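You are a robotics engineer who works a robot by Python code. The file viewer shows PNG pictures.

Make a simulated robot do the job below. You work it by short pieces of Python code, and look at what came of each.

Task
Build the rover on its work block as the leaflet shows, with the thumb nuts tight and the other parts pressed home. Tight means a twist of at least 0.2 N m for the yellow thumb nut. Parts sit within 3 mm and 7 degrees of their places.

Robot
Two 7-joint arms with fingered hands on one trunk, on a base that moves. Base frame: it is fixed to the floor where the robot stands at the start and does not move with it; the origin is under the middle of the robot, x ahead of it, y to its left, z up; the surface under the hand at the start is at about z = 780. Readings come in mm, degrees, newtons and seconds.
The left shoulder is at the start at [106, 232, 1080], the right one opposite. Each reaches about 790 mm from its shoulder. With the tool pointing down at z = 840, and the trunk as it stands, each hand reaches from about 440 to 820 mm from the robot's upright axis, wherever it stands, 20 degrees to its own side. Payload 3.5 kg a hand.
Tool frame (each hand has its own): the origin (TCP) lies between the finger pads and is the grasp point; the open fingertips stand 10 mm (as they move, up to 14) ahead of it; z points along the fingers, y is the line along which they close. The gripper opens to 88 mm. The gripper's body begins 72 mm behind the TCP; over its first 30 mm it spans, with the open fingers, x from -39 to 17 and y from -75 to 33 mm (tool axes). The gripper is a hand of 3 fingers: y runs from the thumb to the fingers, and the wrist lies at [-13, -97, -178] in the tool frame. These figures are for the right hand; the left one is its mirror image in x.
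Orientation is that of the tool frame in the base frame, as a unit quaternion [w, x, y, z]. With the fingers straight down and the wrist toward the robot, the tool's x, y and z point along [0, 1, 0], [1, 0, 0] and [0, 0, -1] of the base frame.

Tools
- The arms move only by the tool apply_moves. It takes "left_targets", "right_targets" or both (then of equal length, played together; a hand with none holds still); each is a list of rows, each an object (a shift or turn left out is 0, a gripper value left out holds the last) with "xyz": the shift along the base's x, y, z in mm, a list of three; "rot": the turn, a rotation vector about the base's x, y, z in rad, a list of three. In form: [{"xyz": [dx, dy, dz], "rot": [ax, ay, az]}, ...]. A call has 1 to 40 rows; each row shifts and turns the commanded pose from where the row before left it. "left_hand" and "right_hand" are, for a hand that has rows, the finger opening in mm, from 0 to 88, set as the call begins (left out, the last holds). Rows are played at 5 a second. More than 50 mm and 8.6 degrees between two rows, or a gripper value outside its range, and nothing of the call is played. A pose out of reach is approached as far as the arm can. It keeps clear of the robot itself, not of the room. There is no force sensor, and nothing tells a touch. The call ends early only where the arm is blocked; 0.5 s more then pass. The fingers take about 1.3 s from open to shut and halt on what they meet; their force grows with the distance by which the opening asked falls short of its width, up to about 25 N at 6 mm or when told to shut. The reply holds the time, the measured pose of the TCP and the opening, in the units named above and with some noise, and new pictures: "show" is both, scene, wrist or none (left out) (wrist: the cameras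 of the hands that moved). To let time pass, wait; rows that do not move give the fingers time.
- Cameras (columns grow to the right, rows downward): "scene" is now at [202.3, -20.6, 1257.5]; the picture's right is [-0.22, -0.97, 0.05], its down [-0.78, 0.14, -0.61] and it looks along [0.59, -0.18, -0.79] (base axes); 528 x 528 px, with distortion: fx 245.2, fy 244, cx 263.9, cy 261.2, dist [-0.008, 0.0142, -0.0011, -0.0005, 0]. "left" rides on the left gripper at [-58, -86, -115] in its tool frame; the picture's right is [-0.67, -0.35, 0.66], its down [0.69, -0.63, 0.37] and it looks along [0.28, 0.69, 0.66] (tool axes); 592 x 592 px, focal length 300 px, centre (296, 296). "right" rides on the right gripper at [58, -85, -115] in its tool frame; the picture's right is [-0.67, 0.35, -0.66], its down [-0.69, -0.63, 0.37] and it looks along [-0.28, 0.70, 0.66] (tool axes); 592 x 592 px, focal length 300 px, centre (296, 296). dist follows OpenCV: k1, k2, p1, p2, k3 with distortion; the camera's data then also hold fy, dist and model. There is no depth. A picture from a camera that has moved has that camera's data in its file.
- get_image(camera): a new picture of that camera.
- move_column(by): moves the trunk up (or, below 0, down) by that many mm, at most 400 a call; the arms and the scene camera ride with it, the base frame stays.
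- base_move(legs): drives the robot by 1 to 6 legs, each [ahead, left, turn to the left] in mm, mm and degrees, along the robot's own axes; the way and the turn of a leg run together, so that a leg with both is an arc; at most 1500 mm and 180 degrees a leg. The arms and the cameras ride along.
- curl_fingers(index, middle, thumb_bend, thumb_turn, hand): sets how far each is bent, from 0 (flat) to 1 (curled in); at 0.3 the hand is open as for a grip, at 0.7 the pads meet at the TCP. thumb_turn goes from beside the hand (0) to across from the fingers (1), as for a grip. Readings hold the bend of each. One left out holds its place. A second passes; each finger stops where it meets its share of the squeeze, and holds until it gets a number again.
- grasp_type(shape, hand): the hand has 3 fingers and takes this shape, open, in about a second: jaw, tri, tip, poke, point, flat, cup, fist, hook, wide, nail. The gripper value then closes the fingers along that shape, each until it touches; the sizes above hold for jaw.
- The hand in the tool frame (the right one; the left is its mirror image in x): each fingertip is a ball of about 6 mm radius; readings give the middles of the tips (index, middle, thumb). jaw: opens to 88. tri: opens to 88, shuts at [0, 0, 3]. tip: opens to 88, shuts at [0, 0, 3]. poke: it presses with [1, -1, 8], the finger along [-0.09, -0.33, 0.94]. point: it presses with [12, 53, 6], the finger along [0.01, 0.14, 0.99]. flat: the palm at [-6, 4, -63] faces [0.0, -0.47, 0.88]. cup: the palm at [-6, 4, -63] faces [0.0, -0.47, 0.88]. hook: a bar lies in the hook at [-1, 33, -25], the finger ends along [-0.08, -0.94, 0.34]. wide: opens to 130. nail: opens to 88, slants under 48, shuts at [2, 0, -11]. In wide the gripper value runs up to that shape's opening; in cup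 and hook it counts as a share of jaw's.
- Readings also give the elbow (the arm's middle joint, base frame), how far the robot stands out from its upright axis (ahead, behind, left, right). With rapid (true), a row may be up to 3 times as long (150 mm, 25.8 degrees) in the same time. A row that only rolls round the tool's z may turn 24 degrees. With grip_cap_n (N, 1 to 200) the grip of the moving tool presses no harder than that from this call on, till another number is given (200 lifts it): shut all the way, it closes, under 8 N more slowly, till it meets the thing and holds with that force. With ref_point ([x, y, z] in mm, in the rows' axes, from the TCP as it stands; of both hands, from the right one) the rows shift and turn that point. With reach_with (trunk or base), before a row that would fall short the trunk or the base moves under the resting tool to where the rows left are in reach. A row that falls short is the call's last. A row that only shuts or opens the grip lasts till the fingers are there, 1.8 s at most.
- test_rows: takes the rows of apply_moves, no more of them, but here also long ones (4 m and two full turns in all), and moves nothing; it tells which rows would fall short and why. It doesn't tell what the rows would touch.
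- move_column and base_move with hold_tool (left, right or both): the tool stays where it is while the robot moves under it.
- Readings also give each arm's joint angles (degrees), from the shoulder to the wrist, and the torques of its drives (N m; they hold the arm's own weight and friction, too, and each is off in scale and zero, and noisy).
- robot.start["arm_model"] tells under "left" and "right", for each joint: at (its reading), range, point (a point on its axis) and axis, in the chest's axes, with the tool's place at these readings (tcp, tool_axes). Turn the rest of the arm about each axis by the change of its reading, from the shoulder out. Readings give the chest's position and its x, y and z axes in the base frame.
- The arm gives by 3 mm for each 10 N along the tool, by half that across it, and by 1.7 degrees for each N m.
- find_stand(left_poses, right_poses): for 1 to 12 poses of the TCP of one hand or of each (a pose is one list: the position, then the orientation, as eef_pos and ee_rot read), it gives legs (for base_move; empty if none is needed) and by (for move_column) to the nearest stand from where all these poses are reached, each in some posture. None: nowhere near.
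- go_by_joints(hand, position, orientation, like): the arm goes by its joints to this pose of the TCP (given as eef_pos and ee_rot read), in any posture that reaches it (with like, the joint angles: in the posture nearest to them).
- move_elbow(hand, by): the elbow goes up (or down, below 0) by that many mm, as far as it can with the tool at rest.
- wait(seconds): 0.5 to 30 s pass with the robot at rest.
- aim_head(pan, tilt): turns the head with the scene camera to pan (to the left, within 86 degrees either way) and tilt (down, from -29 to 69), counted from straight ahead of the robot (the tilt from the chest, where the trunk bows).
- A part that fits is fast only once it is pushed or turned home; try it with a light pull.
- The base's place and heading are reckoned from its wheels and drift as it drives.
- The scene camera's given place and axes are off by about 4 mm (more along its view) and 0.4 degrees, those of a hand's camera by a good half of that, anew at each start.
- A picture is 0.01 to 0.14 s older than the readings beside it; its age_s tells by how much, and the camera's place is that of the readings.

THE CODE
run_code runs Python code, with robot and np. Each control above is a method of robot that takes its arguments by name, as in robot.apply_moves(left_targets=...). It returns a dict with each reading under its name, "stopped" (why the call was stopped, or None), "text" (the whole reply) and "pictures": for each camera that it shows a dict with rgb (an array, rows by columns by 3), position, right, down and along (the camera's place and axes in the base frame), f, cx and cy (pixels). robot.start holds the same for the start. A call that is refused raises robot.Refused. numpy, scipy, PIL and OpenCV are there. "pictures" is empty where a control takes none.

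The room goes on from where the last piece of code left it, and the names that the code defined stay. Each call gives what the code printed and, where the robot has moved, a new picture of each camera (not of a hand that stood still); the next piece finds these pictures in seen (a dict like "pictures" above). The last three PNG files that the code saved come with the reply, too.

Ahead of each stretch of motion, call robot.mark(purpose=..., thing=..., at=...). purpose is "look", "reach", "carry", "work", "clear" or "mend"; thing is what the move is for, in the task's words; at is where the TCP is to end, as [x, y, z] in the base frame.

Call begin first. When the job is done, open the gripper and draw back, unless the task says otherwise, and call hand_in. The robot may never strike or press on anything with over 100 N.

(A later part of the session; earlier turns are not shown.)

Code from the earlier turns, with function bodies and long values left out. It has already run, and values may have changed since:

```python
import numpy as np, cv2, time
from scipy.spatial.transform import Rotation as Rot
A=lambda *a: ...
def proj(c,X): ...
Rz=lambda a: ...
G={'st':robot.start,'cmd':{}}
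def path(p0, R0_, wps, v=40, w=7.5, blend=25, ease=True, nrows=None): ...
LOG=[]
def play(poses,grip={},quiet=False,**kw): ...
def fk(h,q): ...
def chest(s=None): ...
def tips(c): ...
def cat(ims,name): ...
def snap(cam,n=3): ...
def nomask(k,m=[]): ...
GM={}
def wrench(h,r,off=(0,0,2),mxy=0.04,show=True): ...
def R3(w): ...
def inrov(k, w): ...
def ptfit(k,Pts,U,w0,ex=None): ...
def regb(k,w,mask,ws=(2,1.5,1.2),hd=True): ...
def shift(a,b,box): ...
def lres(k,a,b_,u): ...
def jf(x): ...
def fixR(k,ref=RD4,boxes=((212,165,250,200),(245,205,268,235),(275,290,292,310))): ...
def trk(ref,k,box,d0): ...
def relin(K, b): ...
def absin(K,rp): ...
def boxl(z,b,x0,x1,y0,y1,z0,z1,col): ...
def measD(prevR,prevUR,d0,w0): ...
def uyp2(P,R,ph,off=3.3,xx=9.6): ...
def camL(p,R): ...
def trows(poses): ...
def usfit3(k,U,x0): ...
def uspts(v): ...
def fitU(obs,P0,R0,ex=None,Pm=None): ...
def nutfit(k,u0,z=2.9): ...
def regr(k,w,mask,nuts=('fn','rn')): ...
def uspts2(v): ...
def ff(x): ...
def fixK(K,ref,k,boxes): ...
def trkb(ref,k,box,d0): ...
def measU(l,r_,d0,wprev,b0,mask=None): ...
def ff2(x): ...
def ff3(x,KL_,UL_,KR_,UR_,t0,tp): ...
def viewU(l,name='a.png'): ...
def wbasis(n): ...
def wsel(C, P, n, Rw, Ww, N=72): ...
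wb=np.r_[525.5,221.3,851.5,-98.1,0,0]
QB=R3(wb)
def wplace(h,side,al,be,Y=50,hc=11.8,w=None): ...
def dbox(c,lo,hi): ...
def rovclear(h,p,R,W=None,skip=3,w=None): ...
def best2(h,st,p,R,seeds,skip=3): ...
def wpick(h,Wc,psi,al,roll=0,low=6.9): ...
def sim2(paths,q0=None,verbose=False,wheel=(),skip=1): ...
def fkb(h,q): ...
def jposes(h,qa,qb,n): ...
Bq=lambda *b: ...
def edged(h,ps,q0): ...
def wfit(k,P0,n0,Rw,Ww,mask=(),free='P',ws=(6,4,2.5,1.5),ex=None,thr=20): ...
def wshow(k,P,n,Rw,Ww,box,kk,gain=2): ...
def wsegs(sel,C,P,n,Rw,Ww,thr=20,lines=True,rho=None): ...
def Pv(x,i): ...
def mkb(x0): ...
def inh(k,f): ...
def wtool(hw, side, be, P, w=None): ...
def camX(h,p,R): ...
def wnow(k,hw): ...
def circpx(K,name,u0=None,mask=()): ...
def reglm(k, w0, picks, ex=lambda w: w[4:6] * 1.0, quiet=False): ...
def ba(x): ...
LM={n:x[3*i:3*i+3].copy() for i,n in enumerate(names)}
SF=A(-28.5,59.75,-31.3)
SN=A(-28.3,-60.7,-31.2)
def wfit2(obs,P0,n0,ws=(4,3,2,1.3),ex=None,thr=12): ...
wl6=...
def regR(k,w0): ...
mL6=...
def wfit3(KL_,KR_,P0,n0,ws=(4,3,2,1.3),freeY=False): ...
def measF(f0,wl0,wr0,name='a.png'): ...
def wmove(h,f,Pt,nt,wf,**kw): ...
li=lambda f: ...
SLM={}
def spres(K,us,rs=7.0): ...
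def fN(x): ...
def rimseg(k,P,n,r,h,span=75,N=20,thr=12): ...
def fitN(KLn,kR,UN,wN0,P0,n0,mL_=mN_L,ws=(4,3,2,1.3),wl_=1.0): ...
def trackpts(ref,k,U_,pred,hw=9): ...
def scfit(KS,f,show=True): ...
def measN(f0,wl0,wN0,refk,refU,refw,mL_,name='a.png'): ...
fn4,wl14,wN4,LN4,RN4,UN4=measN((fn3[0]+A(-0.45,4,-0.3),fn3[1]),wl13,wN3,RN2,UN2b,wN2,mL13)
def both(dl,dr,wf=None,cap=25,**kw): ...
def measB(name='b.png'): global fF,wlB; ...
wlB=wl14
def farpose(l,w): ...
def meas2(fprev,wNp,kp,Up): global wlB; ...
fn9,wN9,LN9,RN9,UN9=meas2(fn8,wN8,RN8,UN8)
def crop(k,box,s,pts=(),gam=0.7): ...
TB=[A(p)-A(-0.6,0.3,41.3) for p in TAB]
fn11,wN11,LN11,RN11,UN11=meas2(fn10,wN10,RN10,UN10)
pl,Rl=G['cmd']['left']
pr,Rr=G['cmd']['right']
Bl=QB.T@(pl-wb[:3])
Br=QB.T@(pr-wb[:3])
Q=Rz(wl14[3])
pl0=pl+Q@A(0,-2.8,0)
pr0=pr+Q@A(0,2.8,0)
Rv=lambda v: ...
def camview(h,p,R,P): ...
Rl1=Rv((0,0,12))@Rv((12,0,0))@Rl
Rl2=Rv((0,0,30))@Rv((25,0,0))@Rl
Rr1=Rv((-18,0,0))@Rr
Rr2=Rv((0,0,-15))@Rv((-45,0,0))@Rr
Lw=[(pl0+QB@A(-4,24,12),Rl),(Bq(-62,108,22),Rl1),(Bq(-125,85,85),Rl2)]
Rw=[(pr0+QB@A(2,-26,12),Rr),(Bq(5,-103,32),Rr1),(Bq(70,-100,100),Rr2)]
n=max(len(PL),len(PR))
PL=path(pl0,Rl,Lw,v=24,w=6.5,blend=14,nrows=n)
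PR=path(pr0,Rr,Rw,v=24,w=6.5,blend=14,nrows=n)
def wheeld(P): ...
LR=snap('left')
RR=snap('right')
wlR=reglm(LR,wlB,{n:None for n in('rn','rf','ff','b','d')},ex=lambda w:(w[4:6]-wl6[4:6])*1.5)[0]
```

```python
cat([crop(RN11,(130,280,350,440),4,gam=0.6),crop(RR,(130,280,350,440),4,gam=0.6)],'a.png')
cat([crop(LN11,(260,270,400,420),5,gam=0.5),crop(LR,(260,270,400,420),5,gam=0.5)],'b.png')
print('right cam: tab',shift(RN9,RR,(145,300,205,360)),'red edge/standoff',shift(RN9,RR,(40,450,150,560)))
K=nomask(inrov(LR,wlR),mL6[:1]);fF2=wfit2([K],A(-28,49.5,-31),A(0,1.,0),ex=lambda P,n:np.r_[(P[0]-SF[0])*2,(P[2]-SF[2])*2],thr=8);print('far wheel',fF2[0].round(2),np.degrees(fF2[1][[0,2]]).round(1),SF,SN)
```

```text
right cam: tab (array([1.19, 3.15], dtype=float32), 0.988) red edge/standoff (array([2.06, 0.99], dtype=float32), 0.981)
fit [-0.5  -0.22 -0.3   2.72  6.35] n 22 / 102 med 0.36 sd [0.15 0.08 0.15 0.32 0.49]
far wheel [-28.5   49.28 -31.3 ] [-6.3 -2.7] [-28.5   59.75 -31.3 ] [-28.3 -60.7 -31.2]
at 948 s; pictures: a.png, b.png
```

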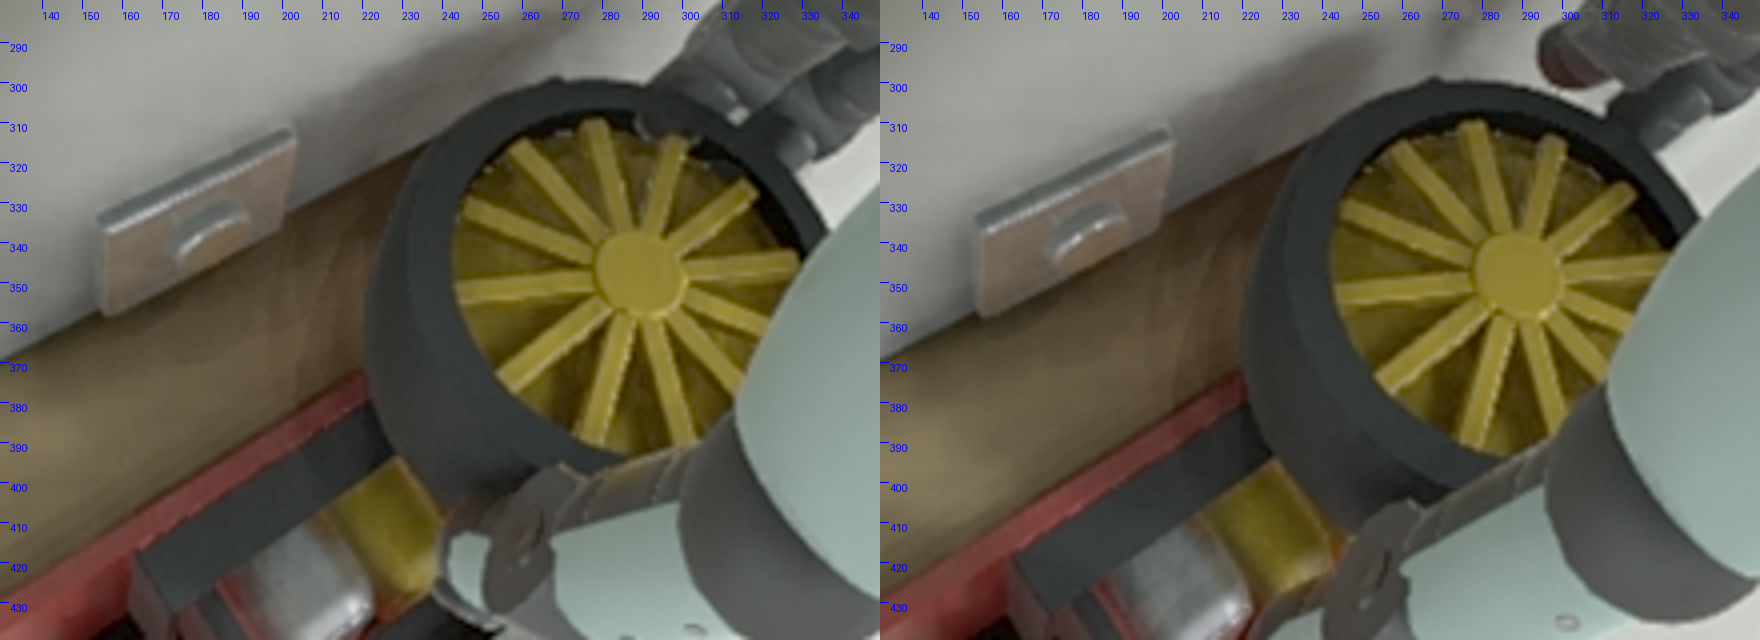

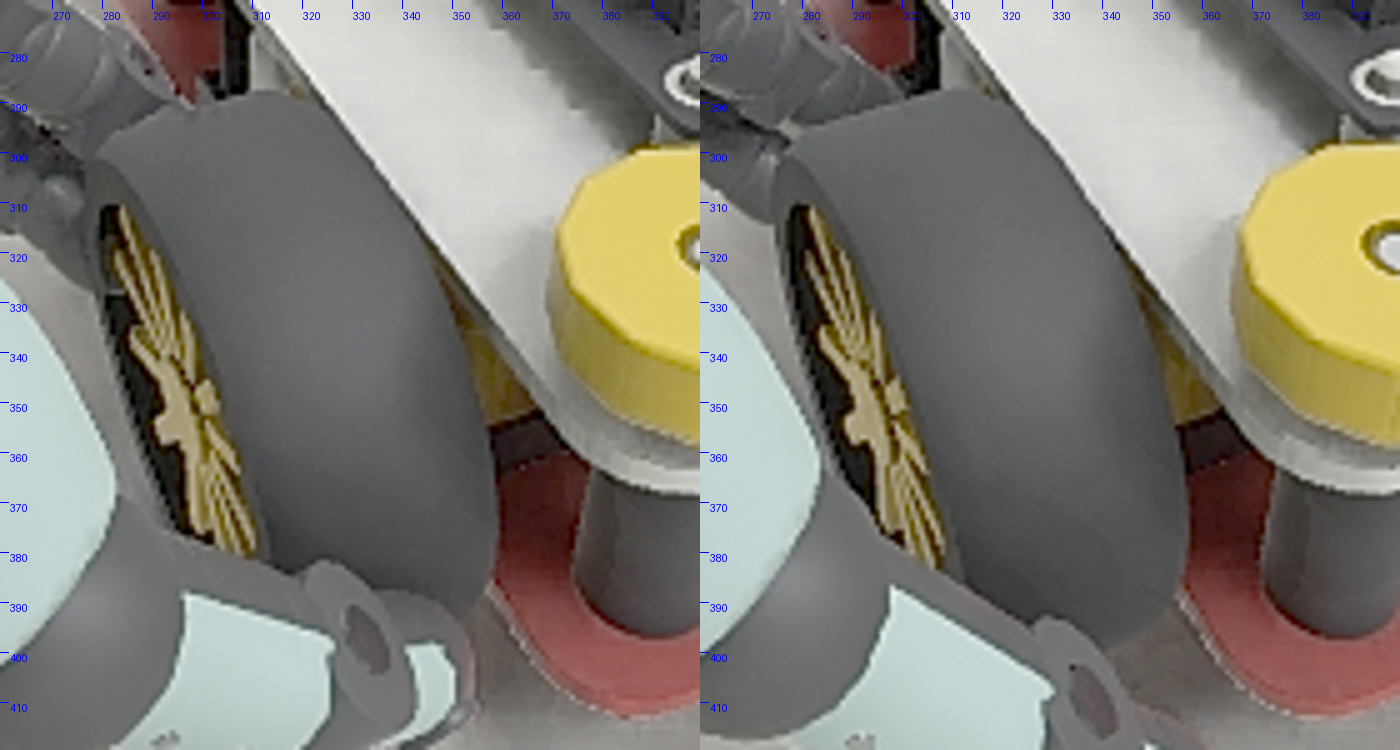

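```python
robot.mark(purpose='clear',thing='wheels',at=[float(x) for x in PR[-1][0]])
r=play({'left':PL,'right':PR})
LE=snap('left',5);RE=snap('right',5);SE=snap('scene',5)
crop(LE,(300,120,592,400),4,gam=0.8).save('a.png');crop(RE,(140,220,420,500),4,gam=0.8).save('b.png');crop(SE,(140,200,290,330),8,gam=0.8).save('c.png')
```

```text
t=951.2 left p=[627.3 332.2 937.3] ypr=[-69.7   2.6 -17.1] err=[ 0.1 -0.9  0.8] rerr=[-0.1 -0.  -0.1] w=76.9 q=[50, 67, -11, 97, 127, -95, 22] stop=None
t=951.2 right p=[417.9 166.5 950.4] ypr=[ 84.9 -17.2 -20. ] err=[ 1.3  0.4 -1.1] rerr=[ 0.2 -0.  -0. ] w=78.8 q=[143, 44, -112, 116, 129, -37, -28] stop=None
at 951 s; pictures: scene, right, left, a.png, b.png, c.png
```

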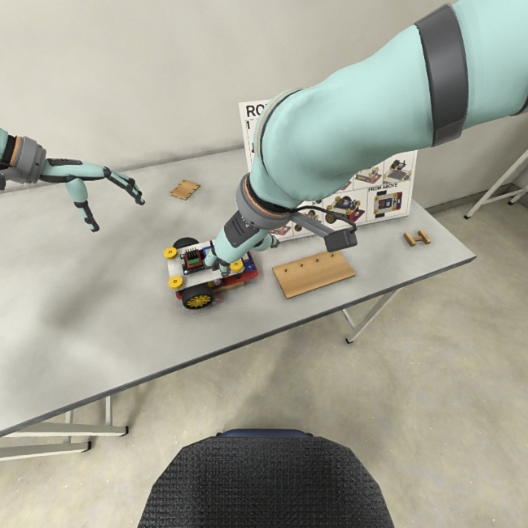

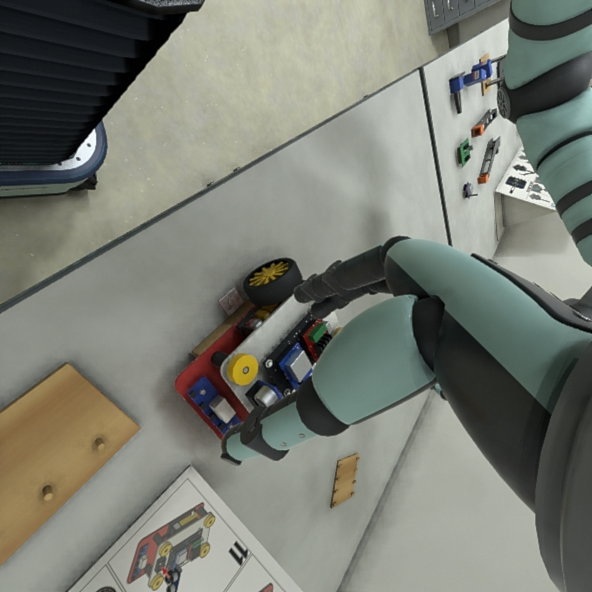

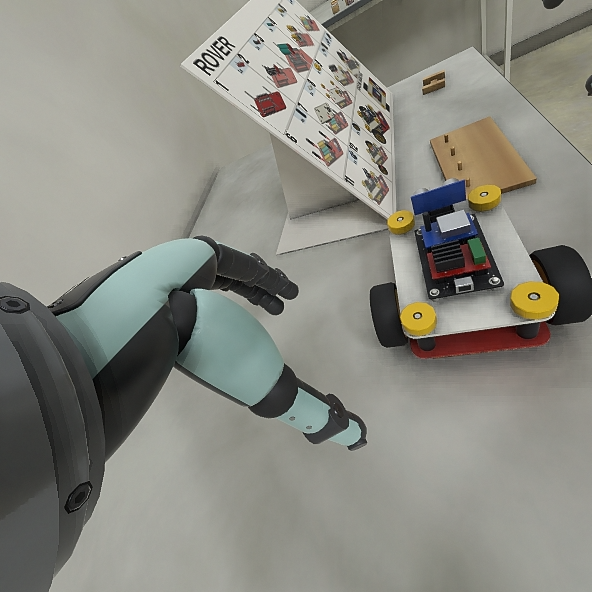

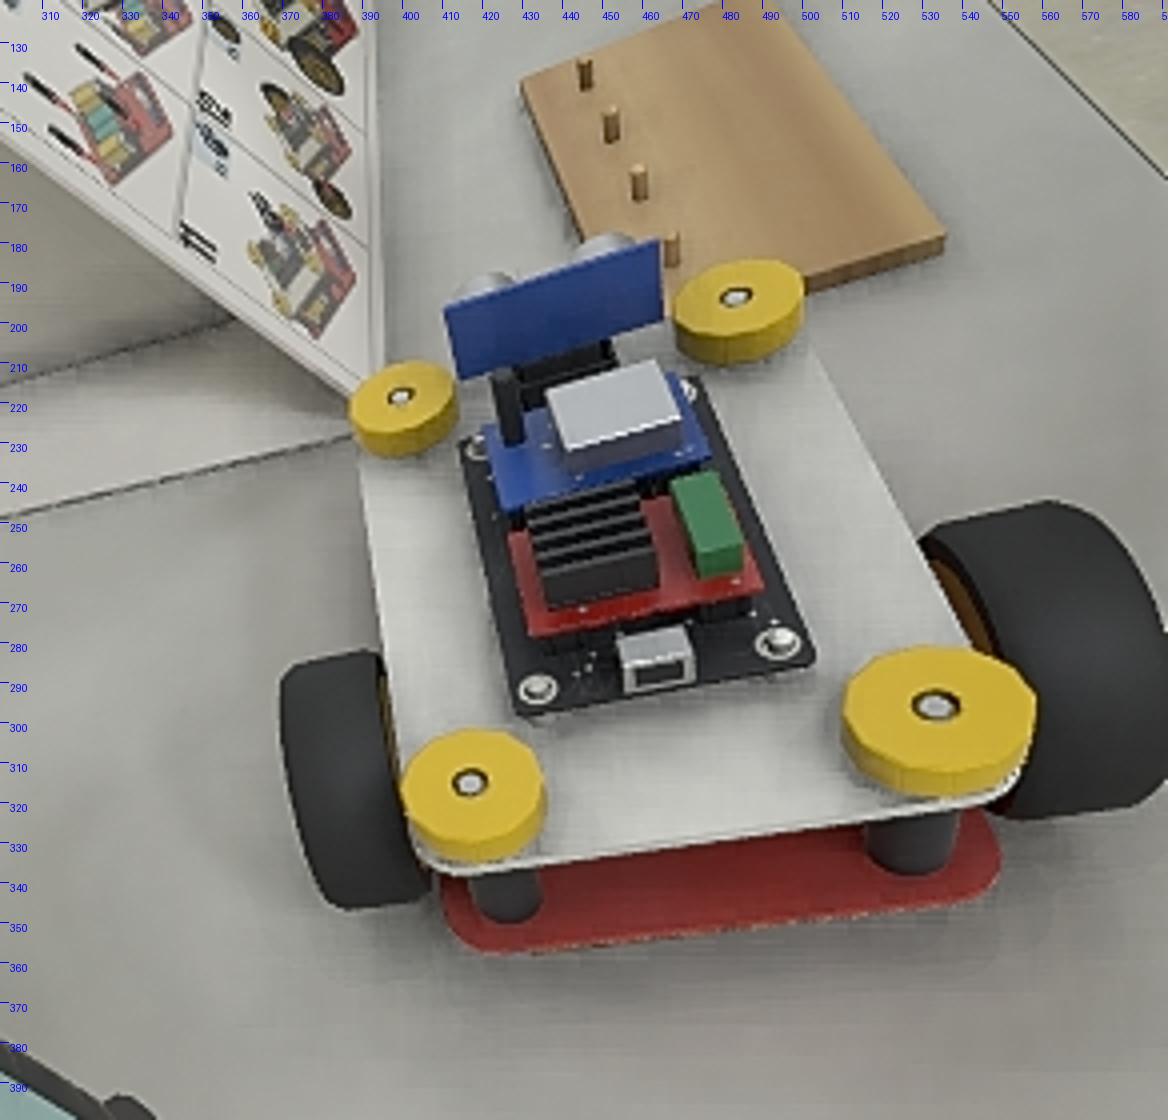

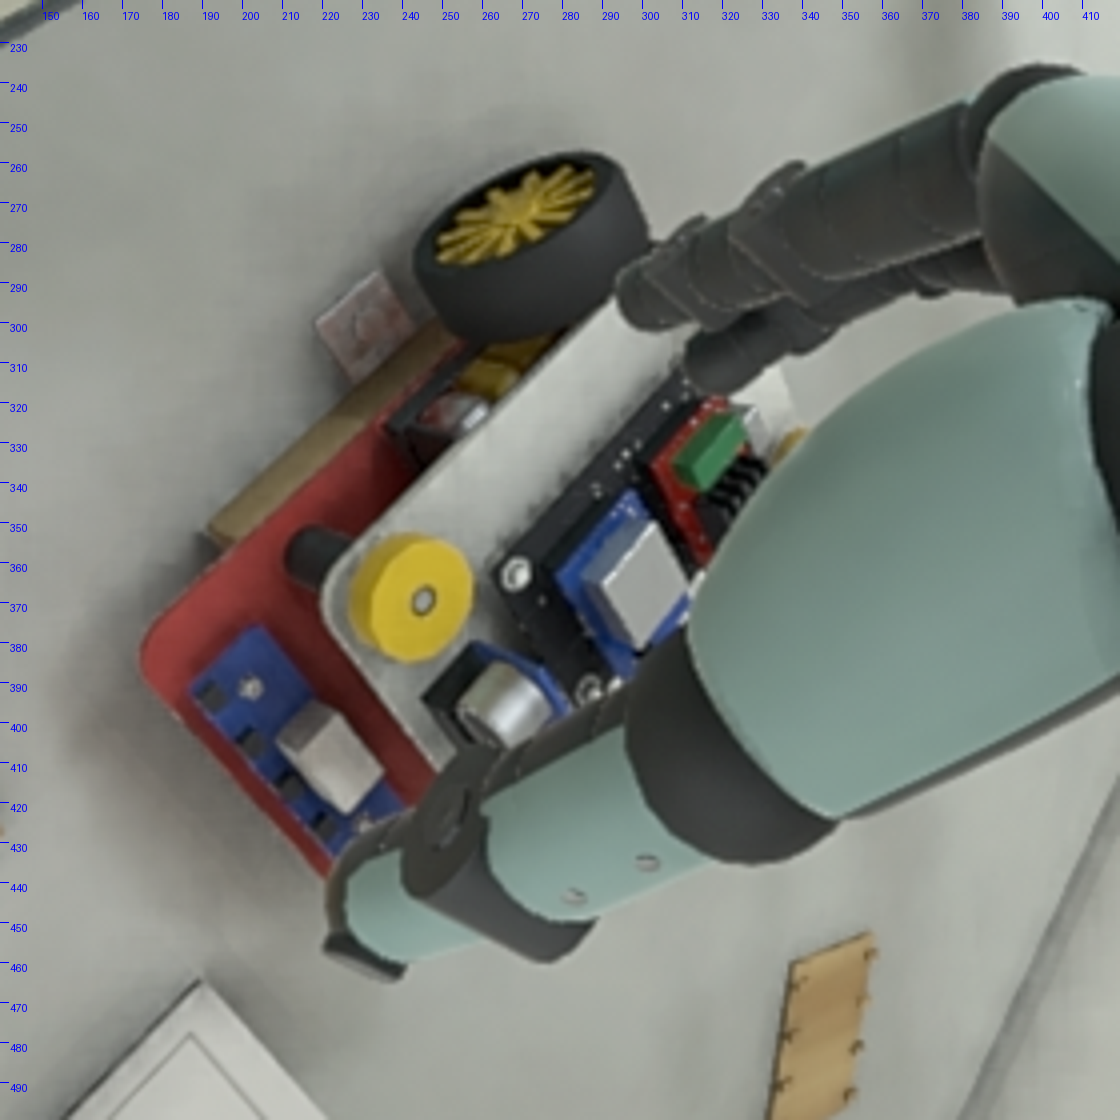

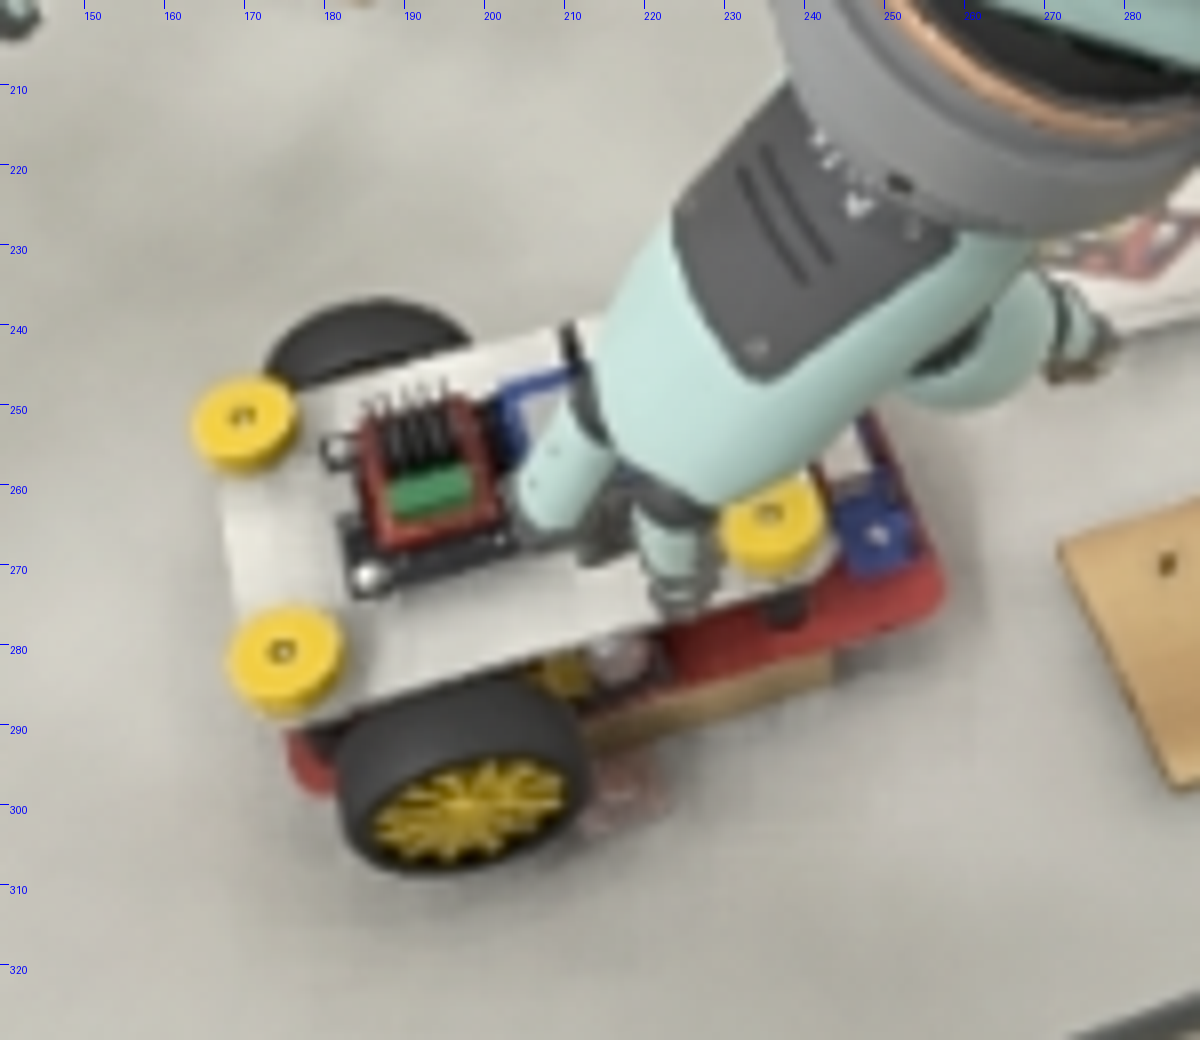

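```python
print({k:np.round(v,1).tolist() for k,v in LM.items()});print({k:np.round(v,1).tolist() for k,v in SLM.items()})
K=inrov(LE,wlR);print({n:proj(K,A(p)).round(1).tolist() for n,p in LM.items()})
```

```text
{'a': [-36.4, -20.6, -0.0], 'b': [-36.4, 20.6, 0.0], 'c': [36.4, -20.5, -0.0], 'd': [36.4, 20.5, -0.0], 'fn': [58.7, -37.4, 3.8], 'ff': [58.7, 36.0, 3.9], 'rn': [-58.1, -37.6, 3.8], 'rf': [-58.4, 35.8, 4.0]}
{'gnr': [-26.6, -17.6, 18.5], 'gnf': [-7.0, -17.9, 18.7], 'gnr0': [-26.6, -17.7, 11.3], 'rnr': [-30.7, -19.9, 10.2], 'bnf': [33.1, -19.6, 10.2], 'bnr': [5.1, -20.5, 10.5], 'cnr': [9.2, -15.9, 19.0], 'cnf': [29.5, -15.5, 18.0], 'ant': [24.7, 13.8, 29.3], 'k0': [27.5, -49.1, -41.9], 'k1': [27.6, -49.1, -34.7]}
{'a': [497.5, 279.6], 'b': [437.4, 291.1], 'c': [472.1, 217.5], 'd': [423.0, 230.9], 'fn': [486.7, 192.9], 'ff': [402.5, 218.0], 'rn': [537.4, 294.9], 'rf': [420.6, 314.6]}
at 951 s; pictures: none, as the robot has not moved
```

```python
pk={'a':(493.5,279.8),'b':(433.6,291.2),'fn':(483.2,193.3),'ff':(399.4,218.3),'rn':(533.2,295.4),'rf':(416.6,315.0)}
wE,UE=reglm(LE,wlR,pk,ex=lambda w:w[4:6]*0.3);KE=inrov(LE,wE)
# scene cam
pkS={'rn':(174.7,280.8),'rf':(169.8,251.3),'fn':(235.5,263.5),'a':(185.2,271.3)}
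wES=ptfit(SE,LM,pkS,wE,ex=lambda w:np.r_[w[4:6]*1.0,(w[:3]-wE[:3])*0.02]);KS_=inrov(SE,wES)
# right cam
PT=dict(LM);PT.update(SLM)
Kr=inrov(RE,wN11);print({n:proj(Kr,A(p)).round(1).tolist() for n,p in PT.items()})
ff_=wfit2([KE,nomask(KS_,[])],A(-28.5,49.5,-31.3),A(0,1.,0),thr=8);print('far',ff_[0].round(2),np.degrees(ff_[1][[0,2]]).round(1))
fn_=wfit2([KE,KS_],A(-28.3,-51,-31.2),A(0,-1.,0),thr=8);print('near',fn_[0].round(2),np.degrees(fn_[1][[0,2]]).round(1))
cat([wshow(KE,*ff_,(355,270,425,360),9,1.6).im,wshow(KE,*fn_,(515,235,592,335),8,1.6).im],'a.png')
cat([wshow(KS_,*ff_,(165,228,215,268),16,1.4).im,wshow(KS_,*fn_,(172,275,222,315),16,1.4).im],'b.png')
```

```text
ptfit [528.36 222.74 851.78 -97.49   0.04   0.03] 0.23
ptfit [527.93 223.16 850.75 -97.52   0.14   0.1 ] 0.21
ptfit [519.9  219.65 862.27 -97.9   -0.05   0.01] 0.27
{'a': [312.4, 310.7], 'b': [325.7, 339.8], 'c': [266.4, 361.6], 'd': [284.5, 391.0], 'fn': [243.1, 368.0], 'ff': [279.2, 421.0], 'rn': [321.3, 285.3], 'rf': [343.2, 337.0], 'gnr': [321.9, 321.7], 'gnf': [310.4, 335.0], 'gnr0': [316.3, 320.6], 'rnr': [317.0, 316.1], 'bnf': [276.7, 362.4], 'bnr': [295.5, 340.2], 'cnr': [301.3, 348.5], 'cnf': [287.0, 364.7], 'ant': [311.5, 386.1], 'k0': [232.2, 324.4], 'k1': [236.4, 325.5]}
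fit [ 0.87  1.68 -2.63 -1.2   1.31] n 149 / 205 med 0.14 sd [0.12 0.07 0.18 0.18 0.19]
far [-27.63  51.18 -33.93] [-1.3  1.2]
fit [ 0.75 -2.12 -1.17  1.07  0.91] n 124 / 205 med 0.11 sd [0.11 0.06 0.1  0.19 0.37]
near [-27.55 -53.12 -32.37] [-0.9  1.1]
at 951 s; pictures: a.png, b.png
```

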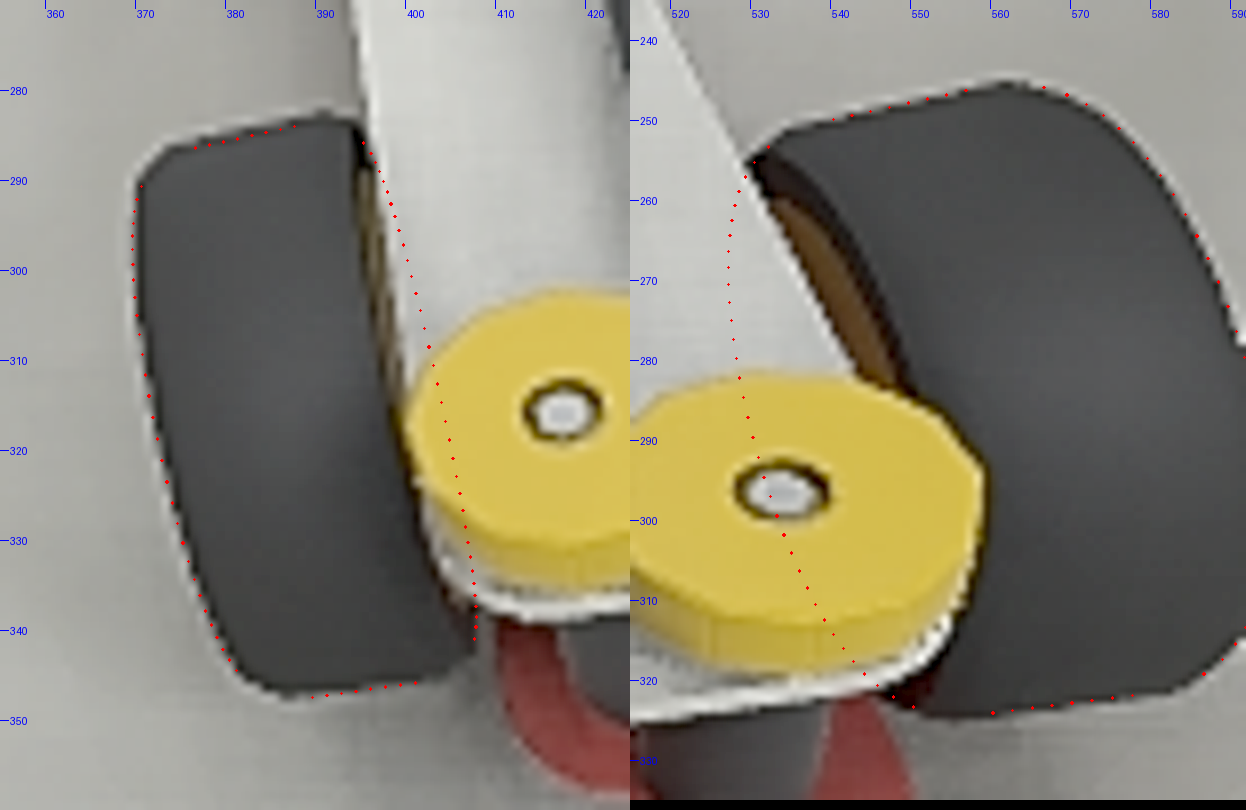

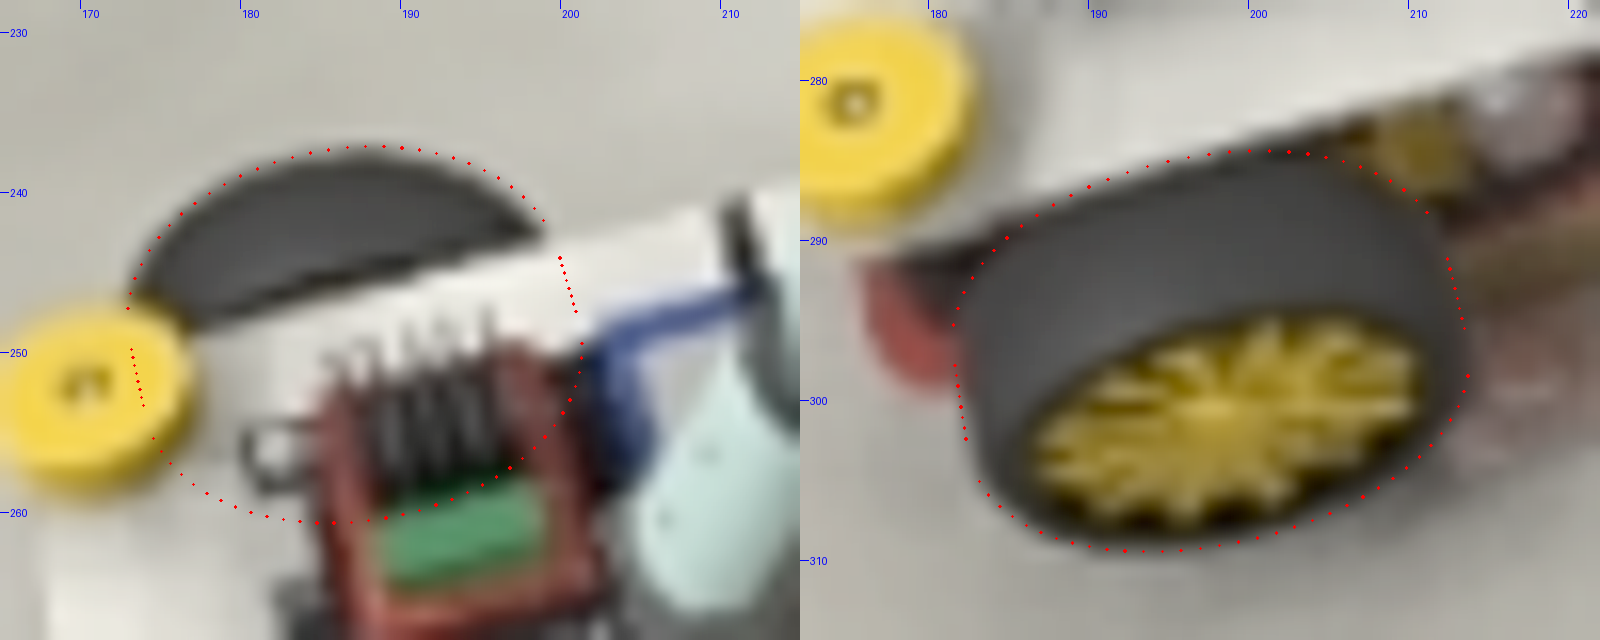

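```python
pkR={'fn':(245.1,369.2),'c':(268.2,362.5),'d':(286.5,392.0)}
wER=ptfit(RE,LM,pkR,wN11,ex=lambda w:np.r_[w[4:6]*2.0,(w[:3]-wN11[:3])*0.02,(w[3]-wE[3])*0.3]);KR_=inrov(RE,wER)
us=[proj(KR_,p) for p in TB];print([u.round(1) for u in us])
crop(RE,(180,270,290,380),9,us+[proj(KR_,A(SLM[n])) for n in('k0','k1')]+[proj(KR_,A(LM[n])) for n in('fn','c')],gam=0.7).save('a.png')
us2=[proj(KS_,p) for p in TB];crop(SE,(195,265,265,315),14,us2,gam=0.8).save('b.png')
```

```text
ptfit [522.25 225.14 853.31 -97.03  -0.01   0.  ] 0.16
[array([234. , 288.1]), array([218.4, 301.7]), array([232., 302.])]
at 951 s; pictures: a.png, b.png
```

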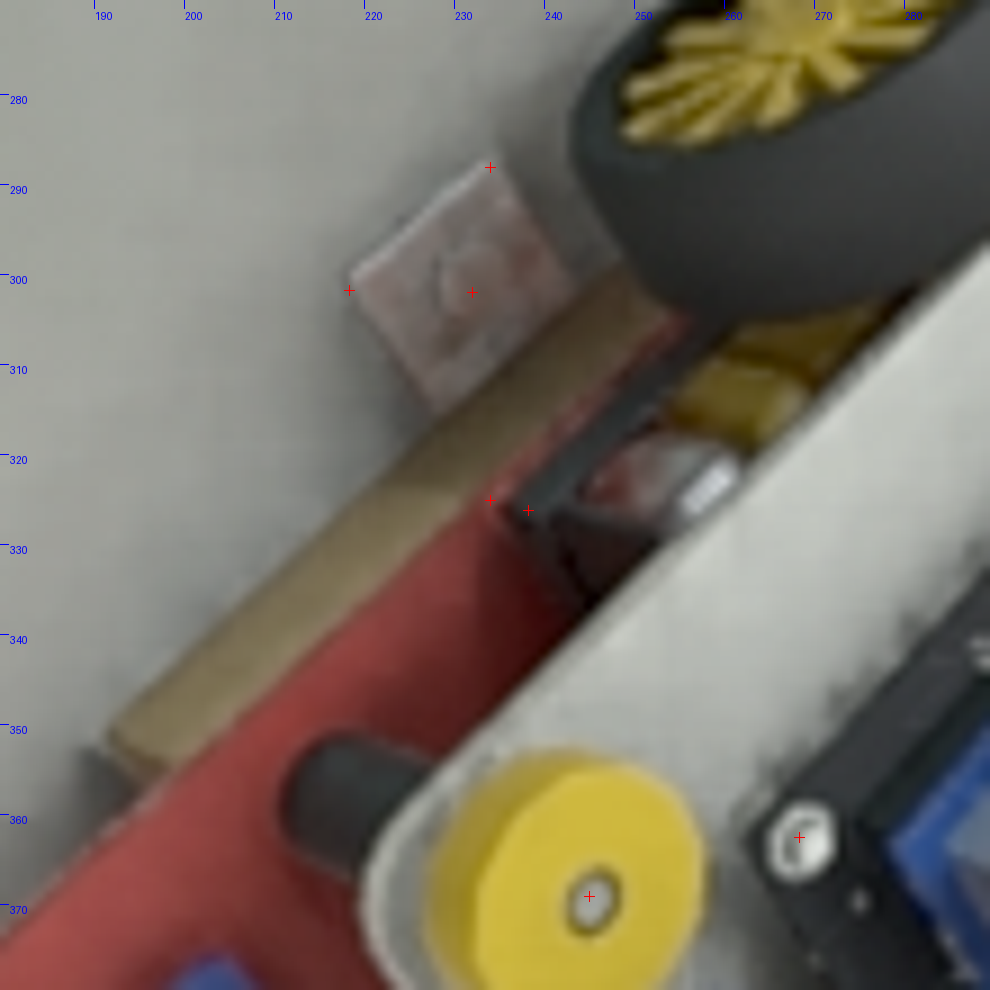

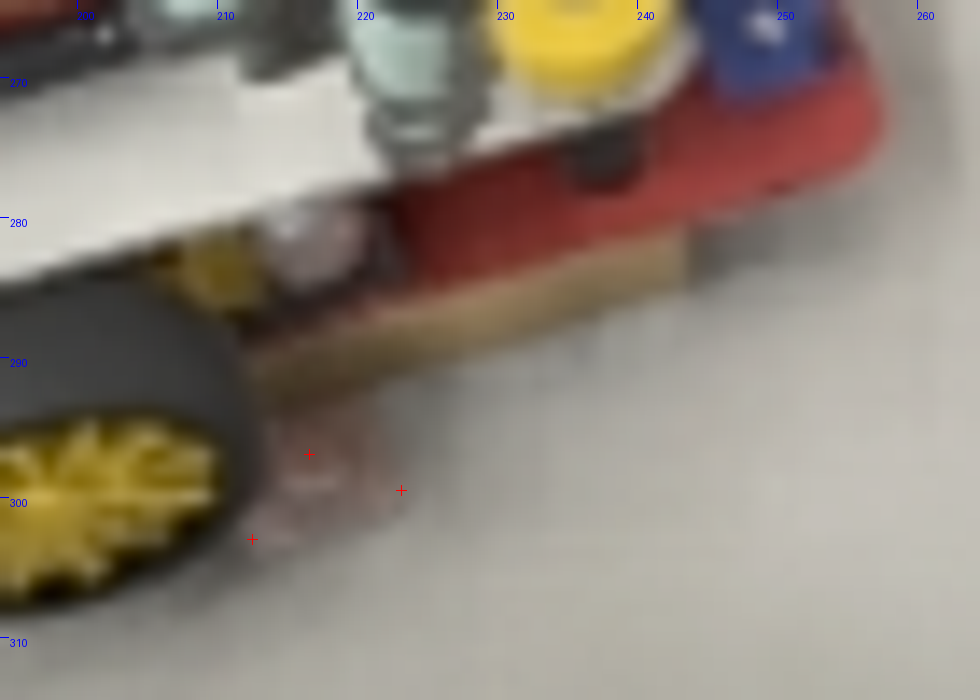

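```python
print(list(GM.keys()))
rows=[]
for i,r in enumerate(LOG):
    if 'right_joint torques' not in r or 'chest axes' not in r: continue
    try:
        q=A(r['right_joint angles']);p,R,_,_=fk('right',q);cp,cR=chest(r);P=cp+cR@p;Rw=cR@R
        if Rw[2,2]<-0.9 and 840<P[2]<866 and 12<r['right_gripper_width']<30:
            x=wrench('right',r,show=False);rows.append((i,r['t'],P.round(0).tolist(),round(float(np.degrees(np.arctan2(Rw[1,1],Rw[0,1])))),r['right_gripper_width'],x[:3].round(1).tolist(),round(float(x[5]),3)))
    except Exception as e: print(i,e);break
for x in rows:
    if abs(x[-1])>0.1: print(*x)
```

```text
['right', 'left']
242 420.3 [440.0, 136.0, 858.0] 94 18.5 [-2.5, 3.0, 2.2] 0.113
252 433.7 [437.0, 137.0, 856.0] -173 19.1 [2.2, 0.1, -0.9] 0.145
253 434.6 [437.0, 137.0, 855.0] 141 18.3 [1.3, -1.8, -0.6] 0.221
254 435.5 [437.0, 137.0, 855.0] 119 16.9 [-1.9, -1.8, 0.1] 0.341
255 436.2 [437.0, 137.0, 855.0] 109 16.9 [-2.2, -1.3, -0.3] 0.421
256 437.2 [445.0, 137.0, 856.0] 114 17.1 [-4.7, -0.8, 2.5] 0.314
276 475.9 [539.0, 249.0, 859.0] -77 19.1 [-5.9, 0.6, -2.0] 0.106
286 495.9 [540.0, 249.0, 858.0] -28 18.0 [-3.2, -1.8, -3.5] 0.141
290 502.1 [540.0, 249.0, 859.0] 99 16.5 [-3.0, 2.8, -1.6] 0.146
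335 584.4 [466.0, 260.0, 856.0] -12 20.7 [5.1, 2.6, 1.5] -0.14
350 604.9 [466.0, 260.0, 854.0] -155 19.1 [1.9, 2.1, 1.2] 0.121
351 605.6 [465.0, 260.0, 854.0] -178 17.5 [3.4, 3.3, -0.1] 0.106
352 606.5 [465.0, 260.0, 854.0] 166 16.4 [4.7, 1.4, -0.8] 0.107
353 607.3 [465.0, 260.0, 854.0] 151 16.3 [4.8, 1.3, -0.3] 0.248
354 607.8 [465.0, 260.0, 854.0] 144 16.3 [5.1, -0.2, -0.2] 0.256
355 608.5 [464.0, 260.0, 854.0] 144 16.3 [4.7, 0.3, 0.5] 0.205
356 609.2 [465.0, 260.0, 853.0] 143 16.5 [5.7, 0.3, 0.2] 0.205
357 609.9 [463.0, 259.0, 854.0] 130 16.5 [8.5, 0.1, -1.8] 0.207
358 610.6 [464.0, 259.0, 854.0] 130 16.5 [8.3, -0.3, -1.2] 0.193
359 611.3 [464.0, 259.0, 854.0] 130 16.5 [8.1, -0.5, -1.3] 0.218
363 618.3 [539.0, 251.0, 856.0] 119 15.3 [-0.6, -2.0, 3.3] 0.142
370 626.2 [539.0, 250.0, 856.0] 102 14.9 [-2.6, 2.9, -0.8] 0.2
371 627.2 [539.0, 252.0, 856.0] 102 14.9 [3.6, 2.6, -2.1] 0.158
372 628.2 [539.0, 251.0, 856.0] 90 15.0 [6.4, 1.7, -2.7] 0.115
373 629.2 [539.0, 251.0, 856.0] 90 15.1 [5.6, 2.1, -2.0] 0.149
374 630.2 [539.0, 251.0, 856.0] 90 15.1 [5.9, 2.2, -2.2] 0.143
375 631.6 [540.0, 251.0, 856.0] 90 13.5 [4.0, 2.8, -2.1] 0.174
376 632.4 [541.0, 251.0, 856.0] 81 13.6 [3.7, 3.9, -0.5] 0.284
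377 633.2 [540.0, 251.0, 855.0] 81 13.6 [3.6, 4.1, -0.4] 0.257
378 634.0 [540.0, 251.0, 855.0] 81 13.6 [3.6, 3.7, -0.8] 0.269
379 634.7 [540.0, 252.0, 856.0] 73 13.6 [3.1, 2.5, -1.4] 0.31
380 635.5 [541.0, 251.0, 856.0] 73 13.6 [3.2, 1.8, -2.0] 0.261
398 668.6 [530.0, 137.0, 857.0] -99 14.5 [-0.9, -0.0, -2.5] 0.103
425 715.5 [528.0, 135.0, 857.0] -59 16.6 [1.6, 1.4, 0.9] 0.15
426 716.3 [528.0, 136.0, 857.0] -59 16.6 [1.9, 2.2, 1.1] 0.109
427 717.2 [528.0, 135.0, 857.0] -79 16.6 [-0.1, -0.4, -0.1] 0.224
428 718.0 [527.0, 136.0, 857.0] -79 16.6 [-0.5, -0.9, 0.3] 0.19
446 740.5 [530.0, 137.0, 858.0] 26 15.6 [-5.7, -3.1, -3.4] 0.192
447 741.5 [531.0, 136.0, 857.0] 26 15.2 [-1.8, -3.2, -4.4] 0.108
448 742.5 [531.0, 136.0, 858.0] 27 15.3 [-0.7, -3.9, -5.1] 0.147
449 743.3 [532.0, 136.0, 858.0] 15 15.7 [1.0, -1.7, -2.6] 0.219
450 744.3 [531.0, 136.0, 858.0] 15 15.6 [1.0, -4.6, -3.7] 0.262
469 766.5 [531.0, 133.0, 858.0] 35 16.4 [-6.1, -2.5, -4.0] 0.161
470 767.1 [531.0, 133.0, 858.0] 35 17.1 [-4.9, -2.2, -4.4] 0.184
471 767.9 [531.0, 134.0, 857.0] 25 17.2 [-5.8, 1.1, -2.4] 0.274
472 768.7 [532.0, 134.0, 858.0] 25 16.5 [-4.4, -0.7, -3.3] 0.296
473 769.7 [532.0, 134.0, 858.0] 25 16.5 [-4.1, -0.3, -3.4] 0.243
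474 770.5 [531.0, 133.0, 858.0] 25 16.5 [-4.2, -0.4, -3.4] 0.304
475 771.4 [531.0, 135.0, 857.0] 19 14.1 [-6.6, -1.1, -2.4] 0.11
at 951 s; pictures: none, as the robot has not moved
```

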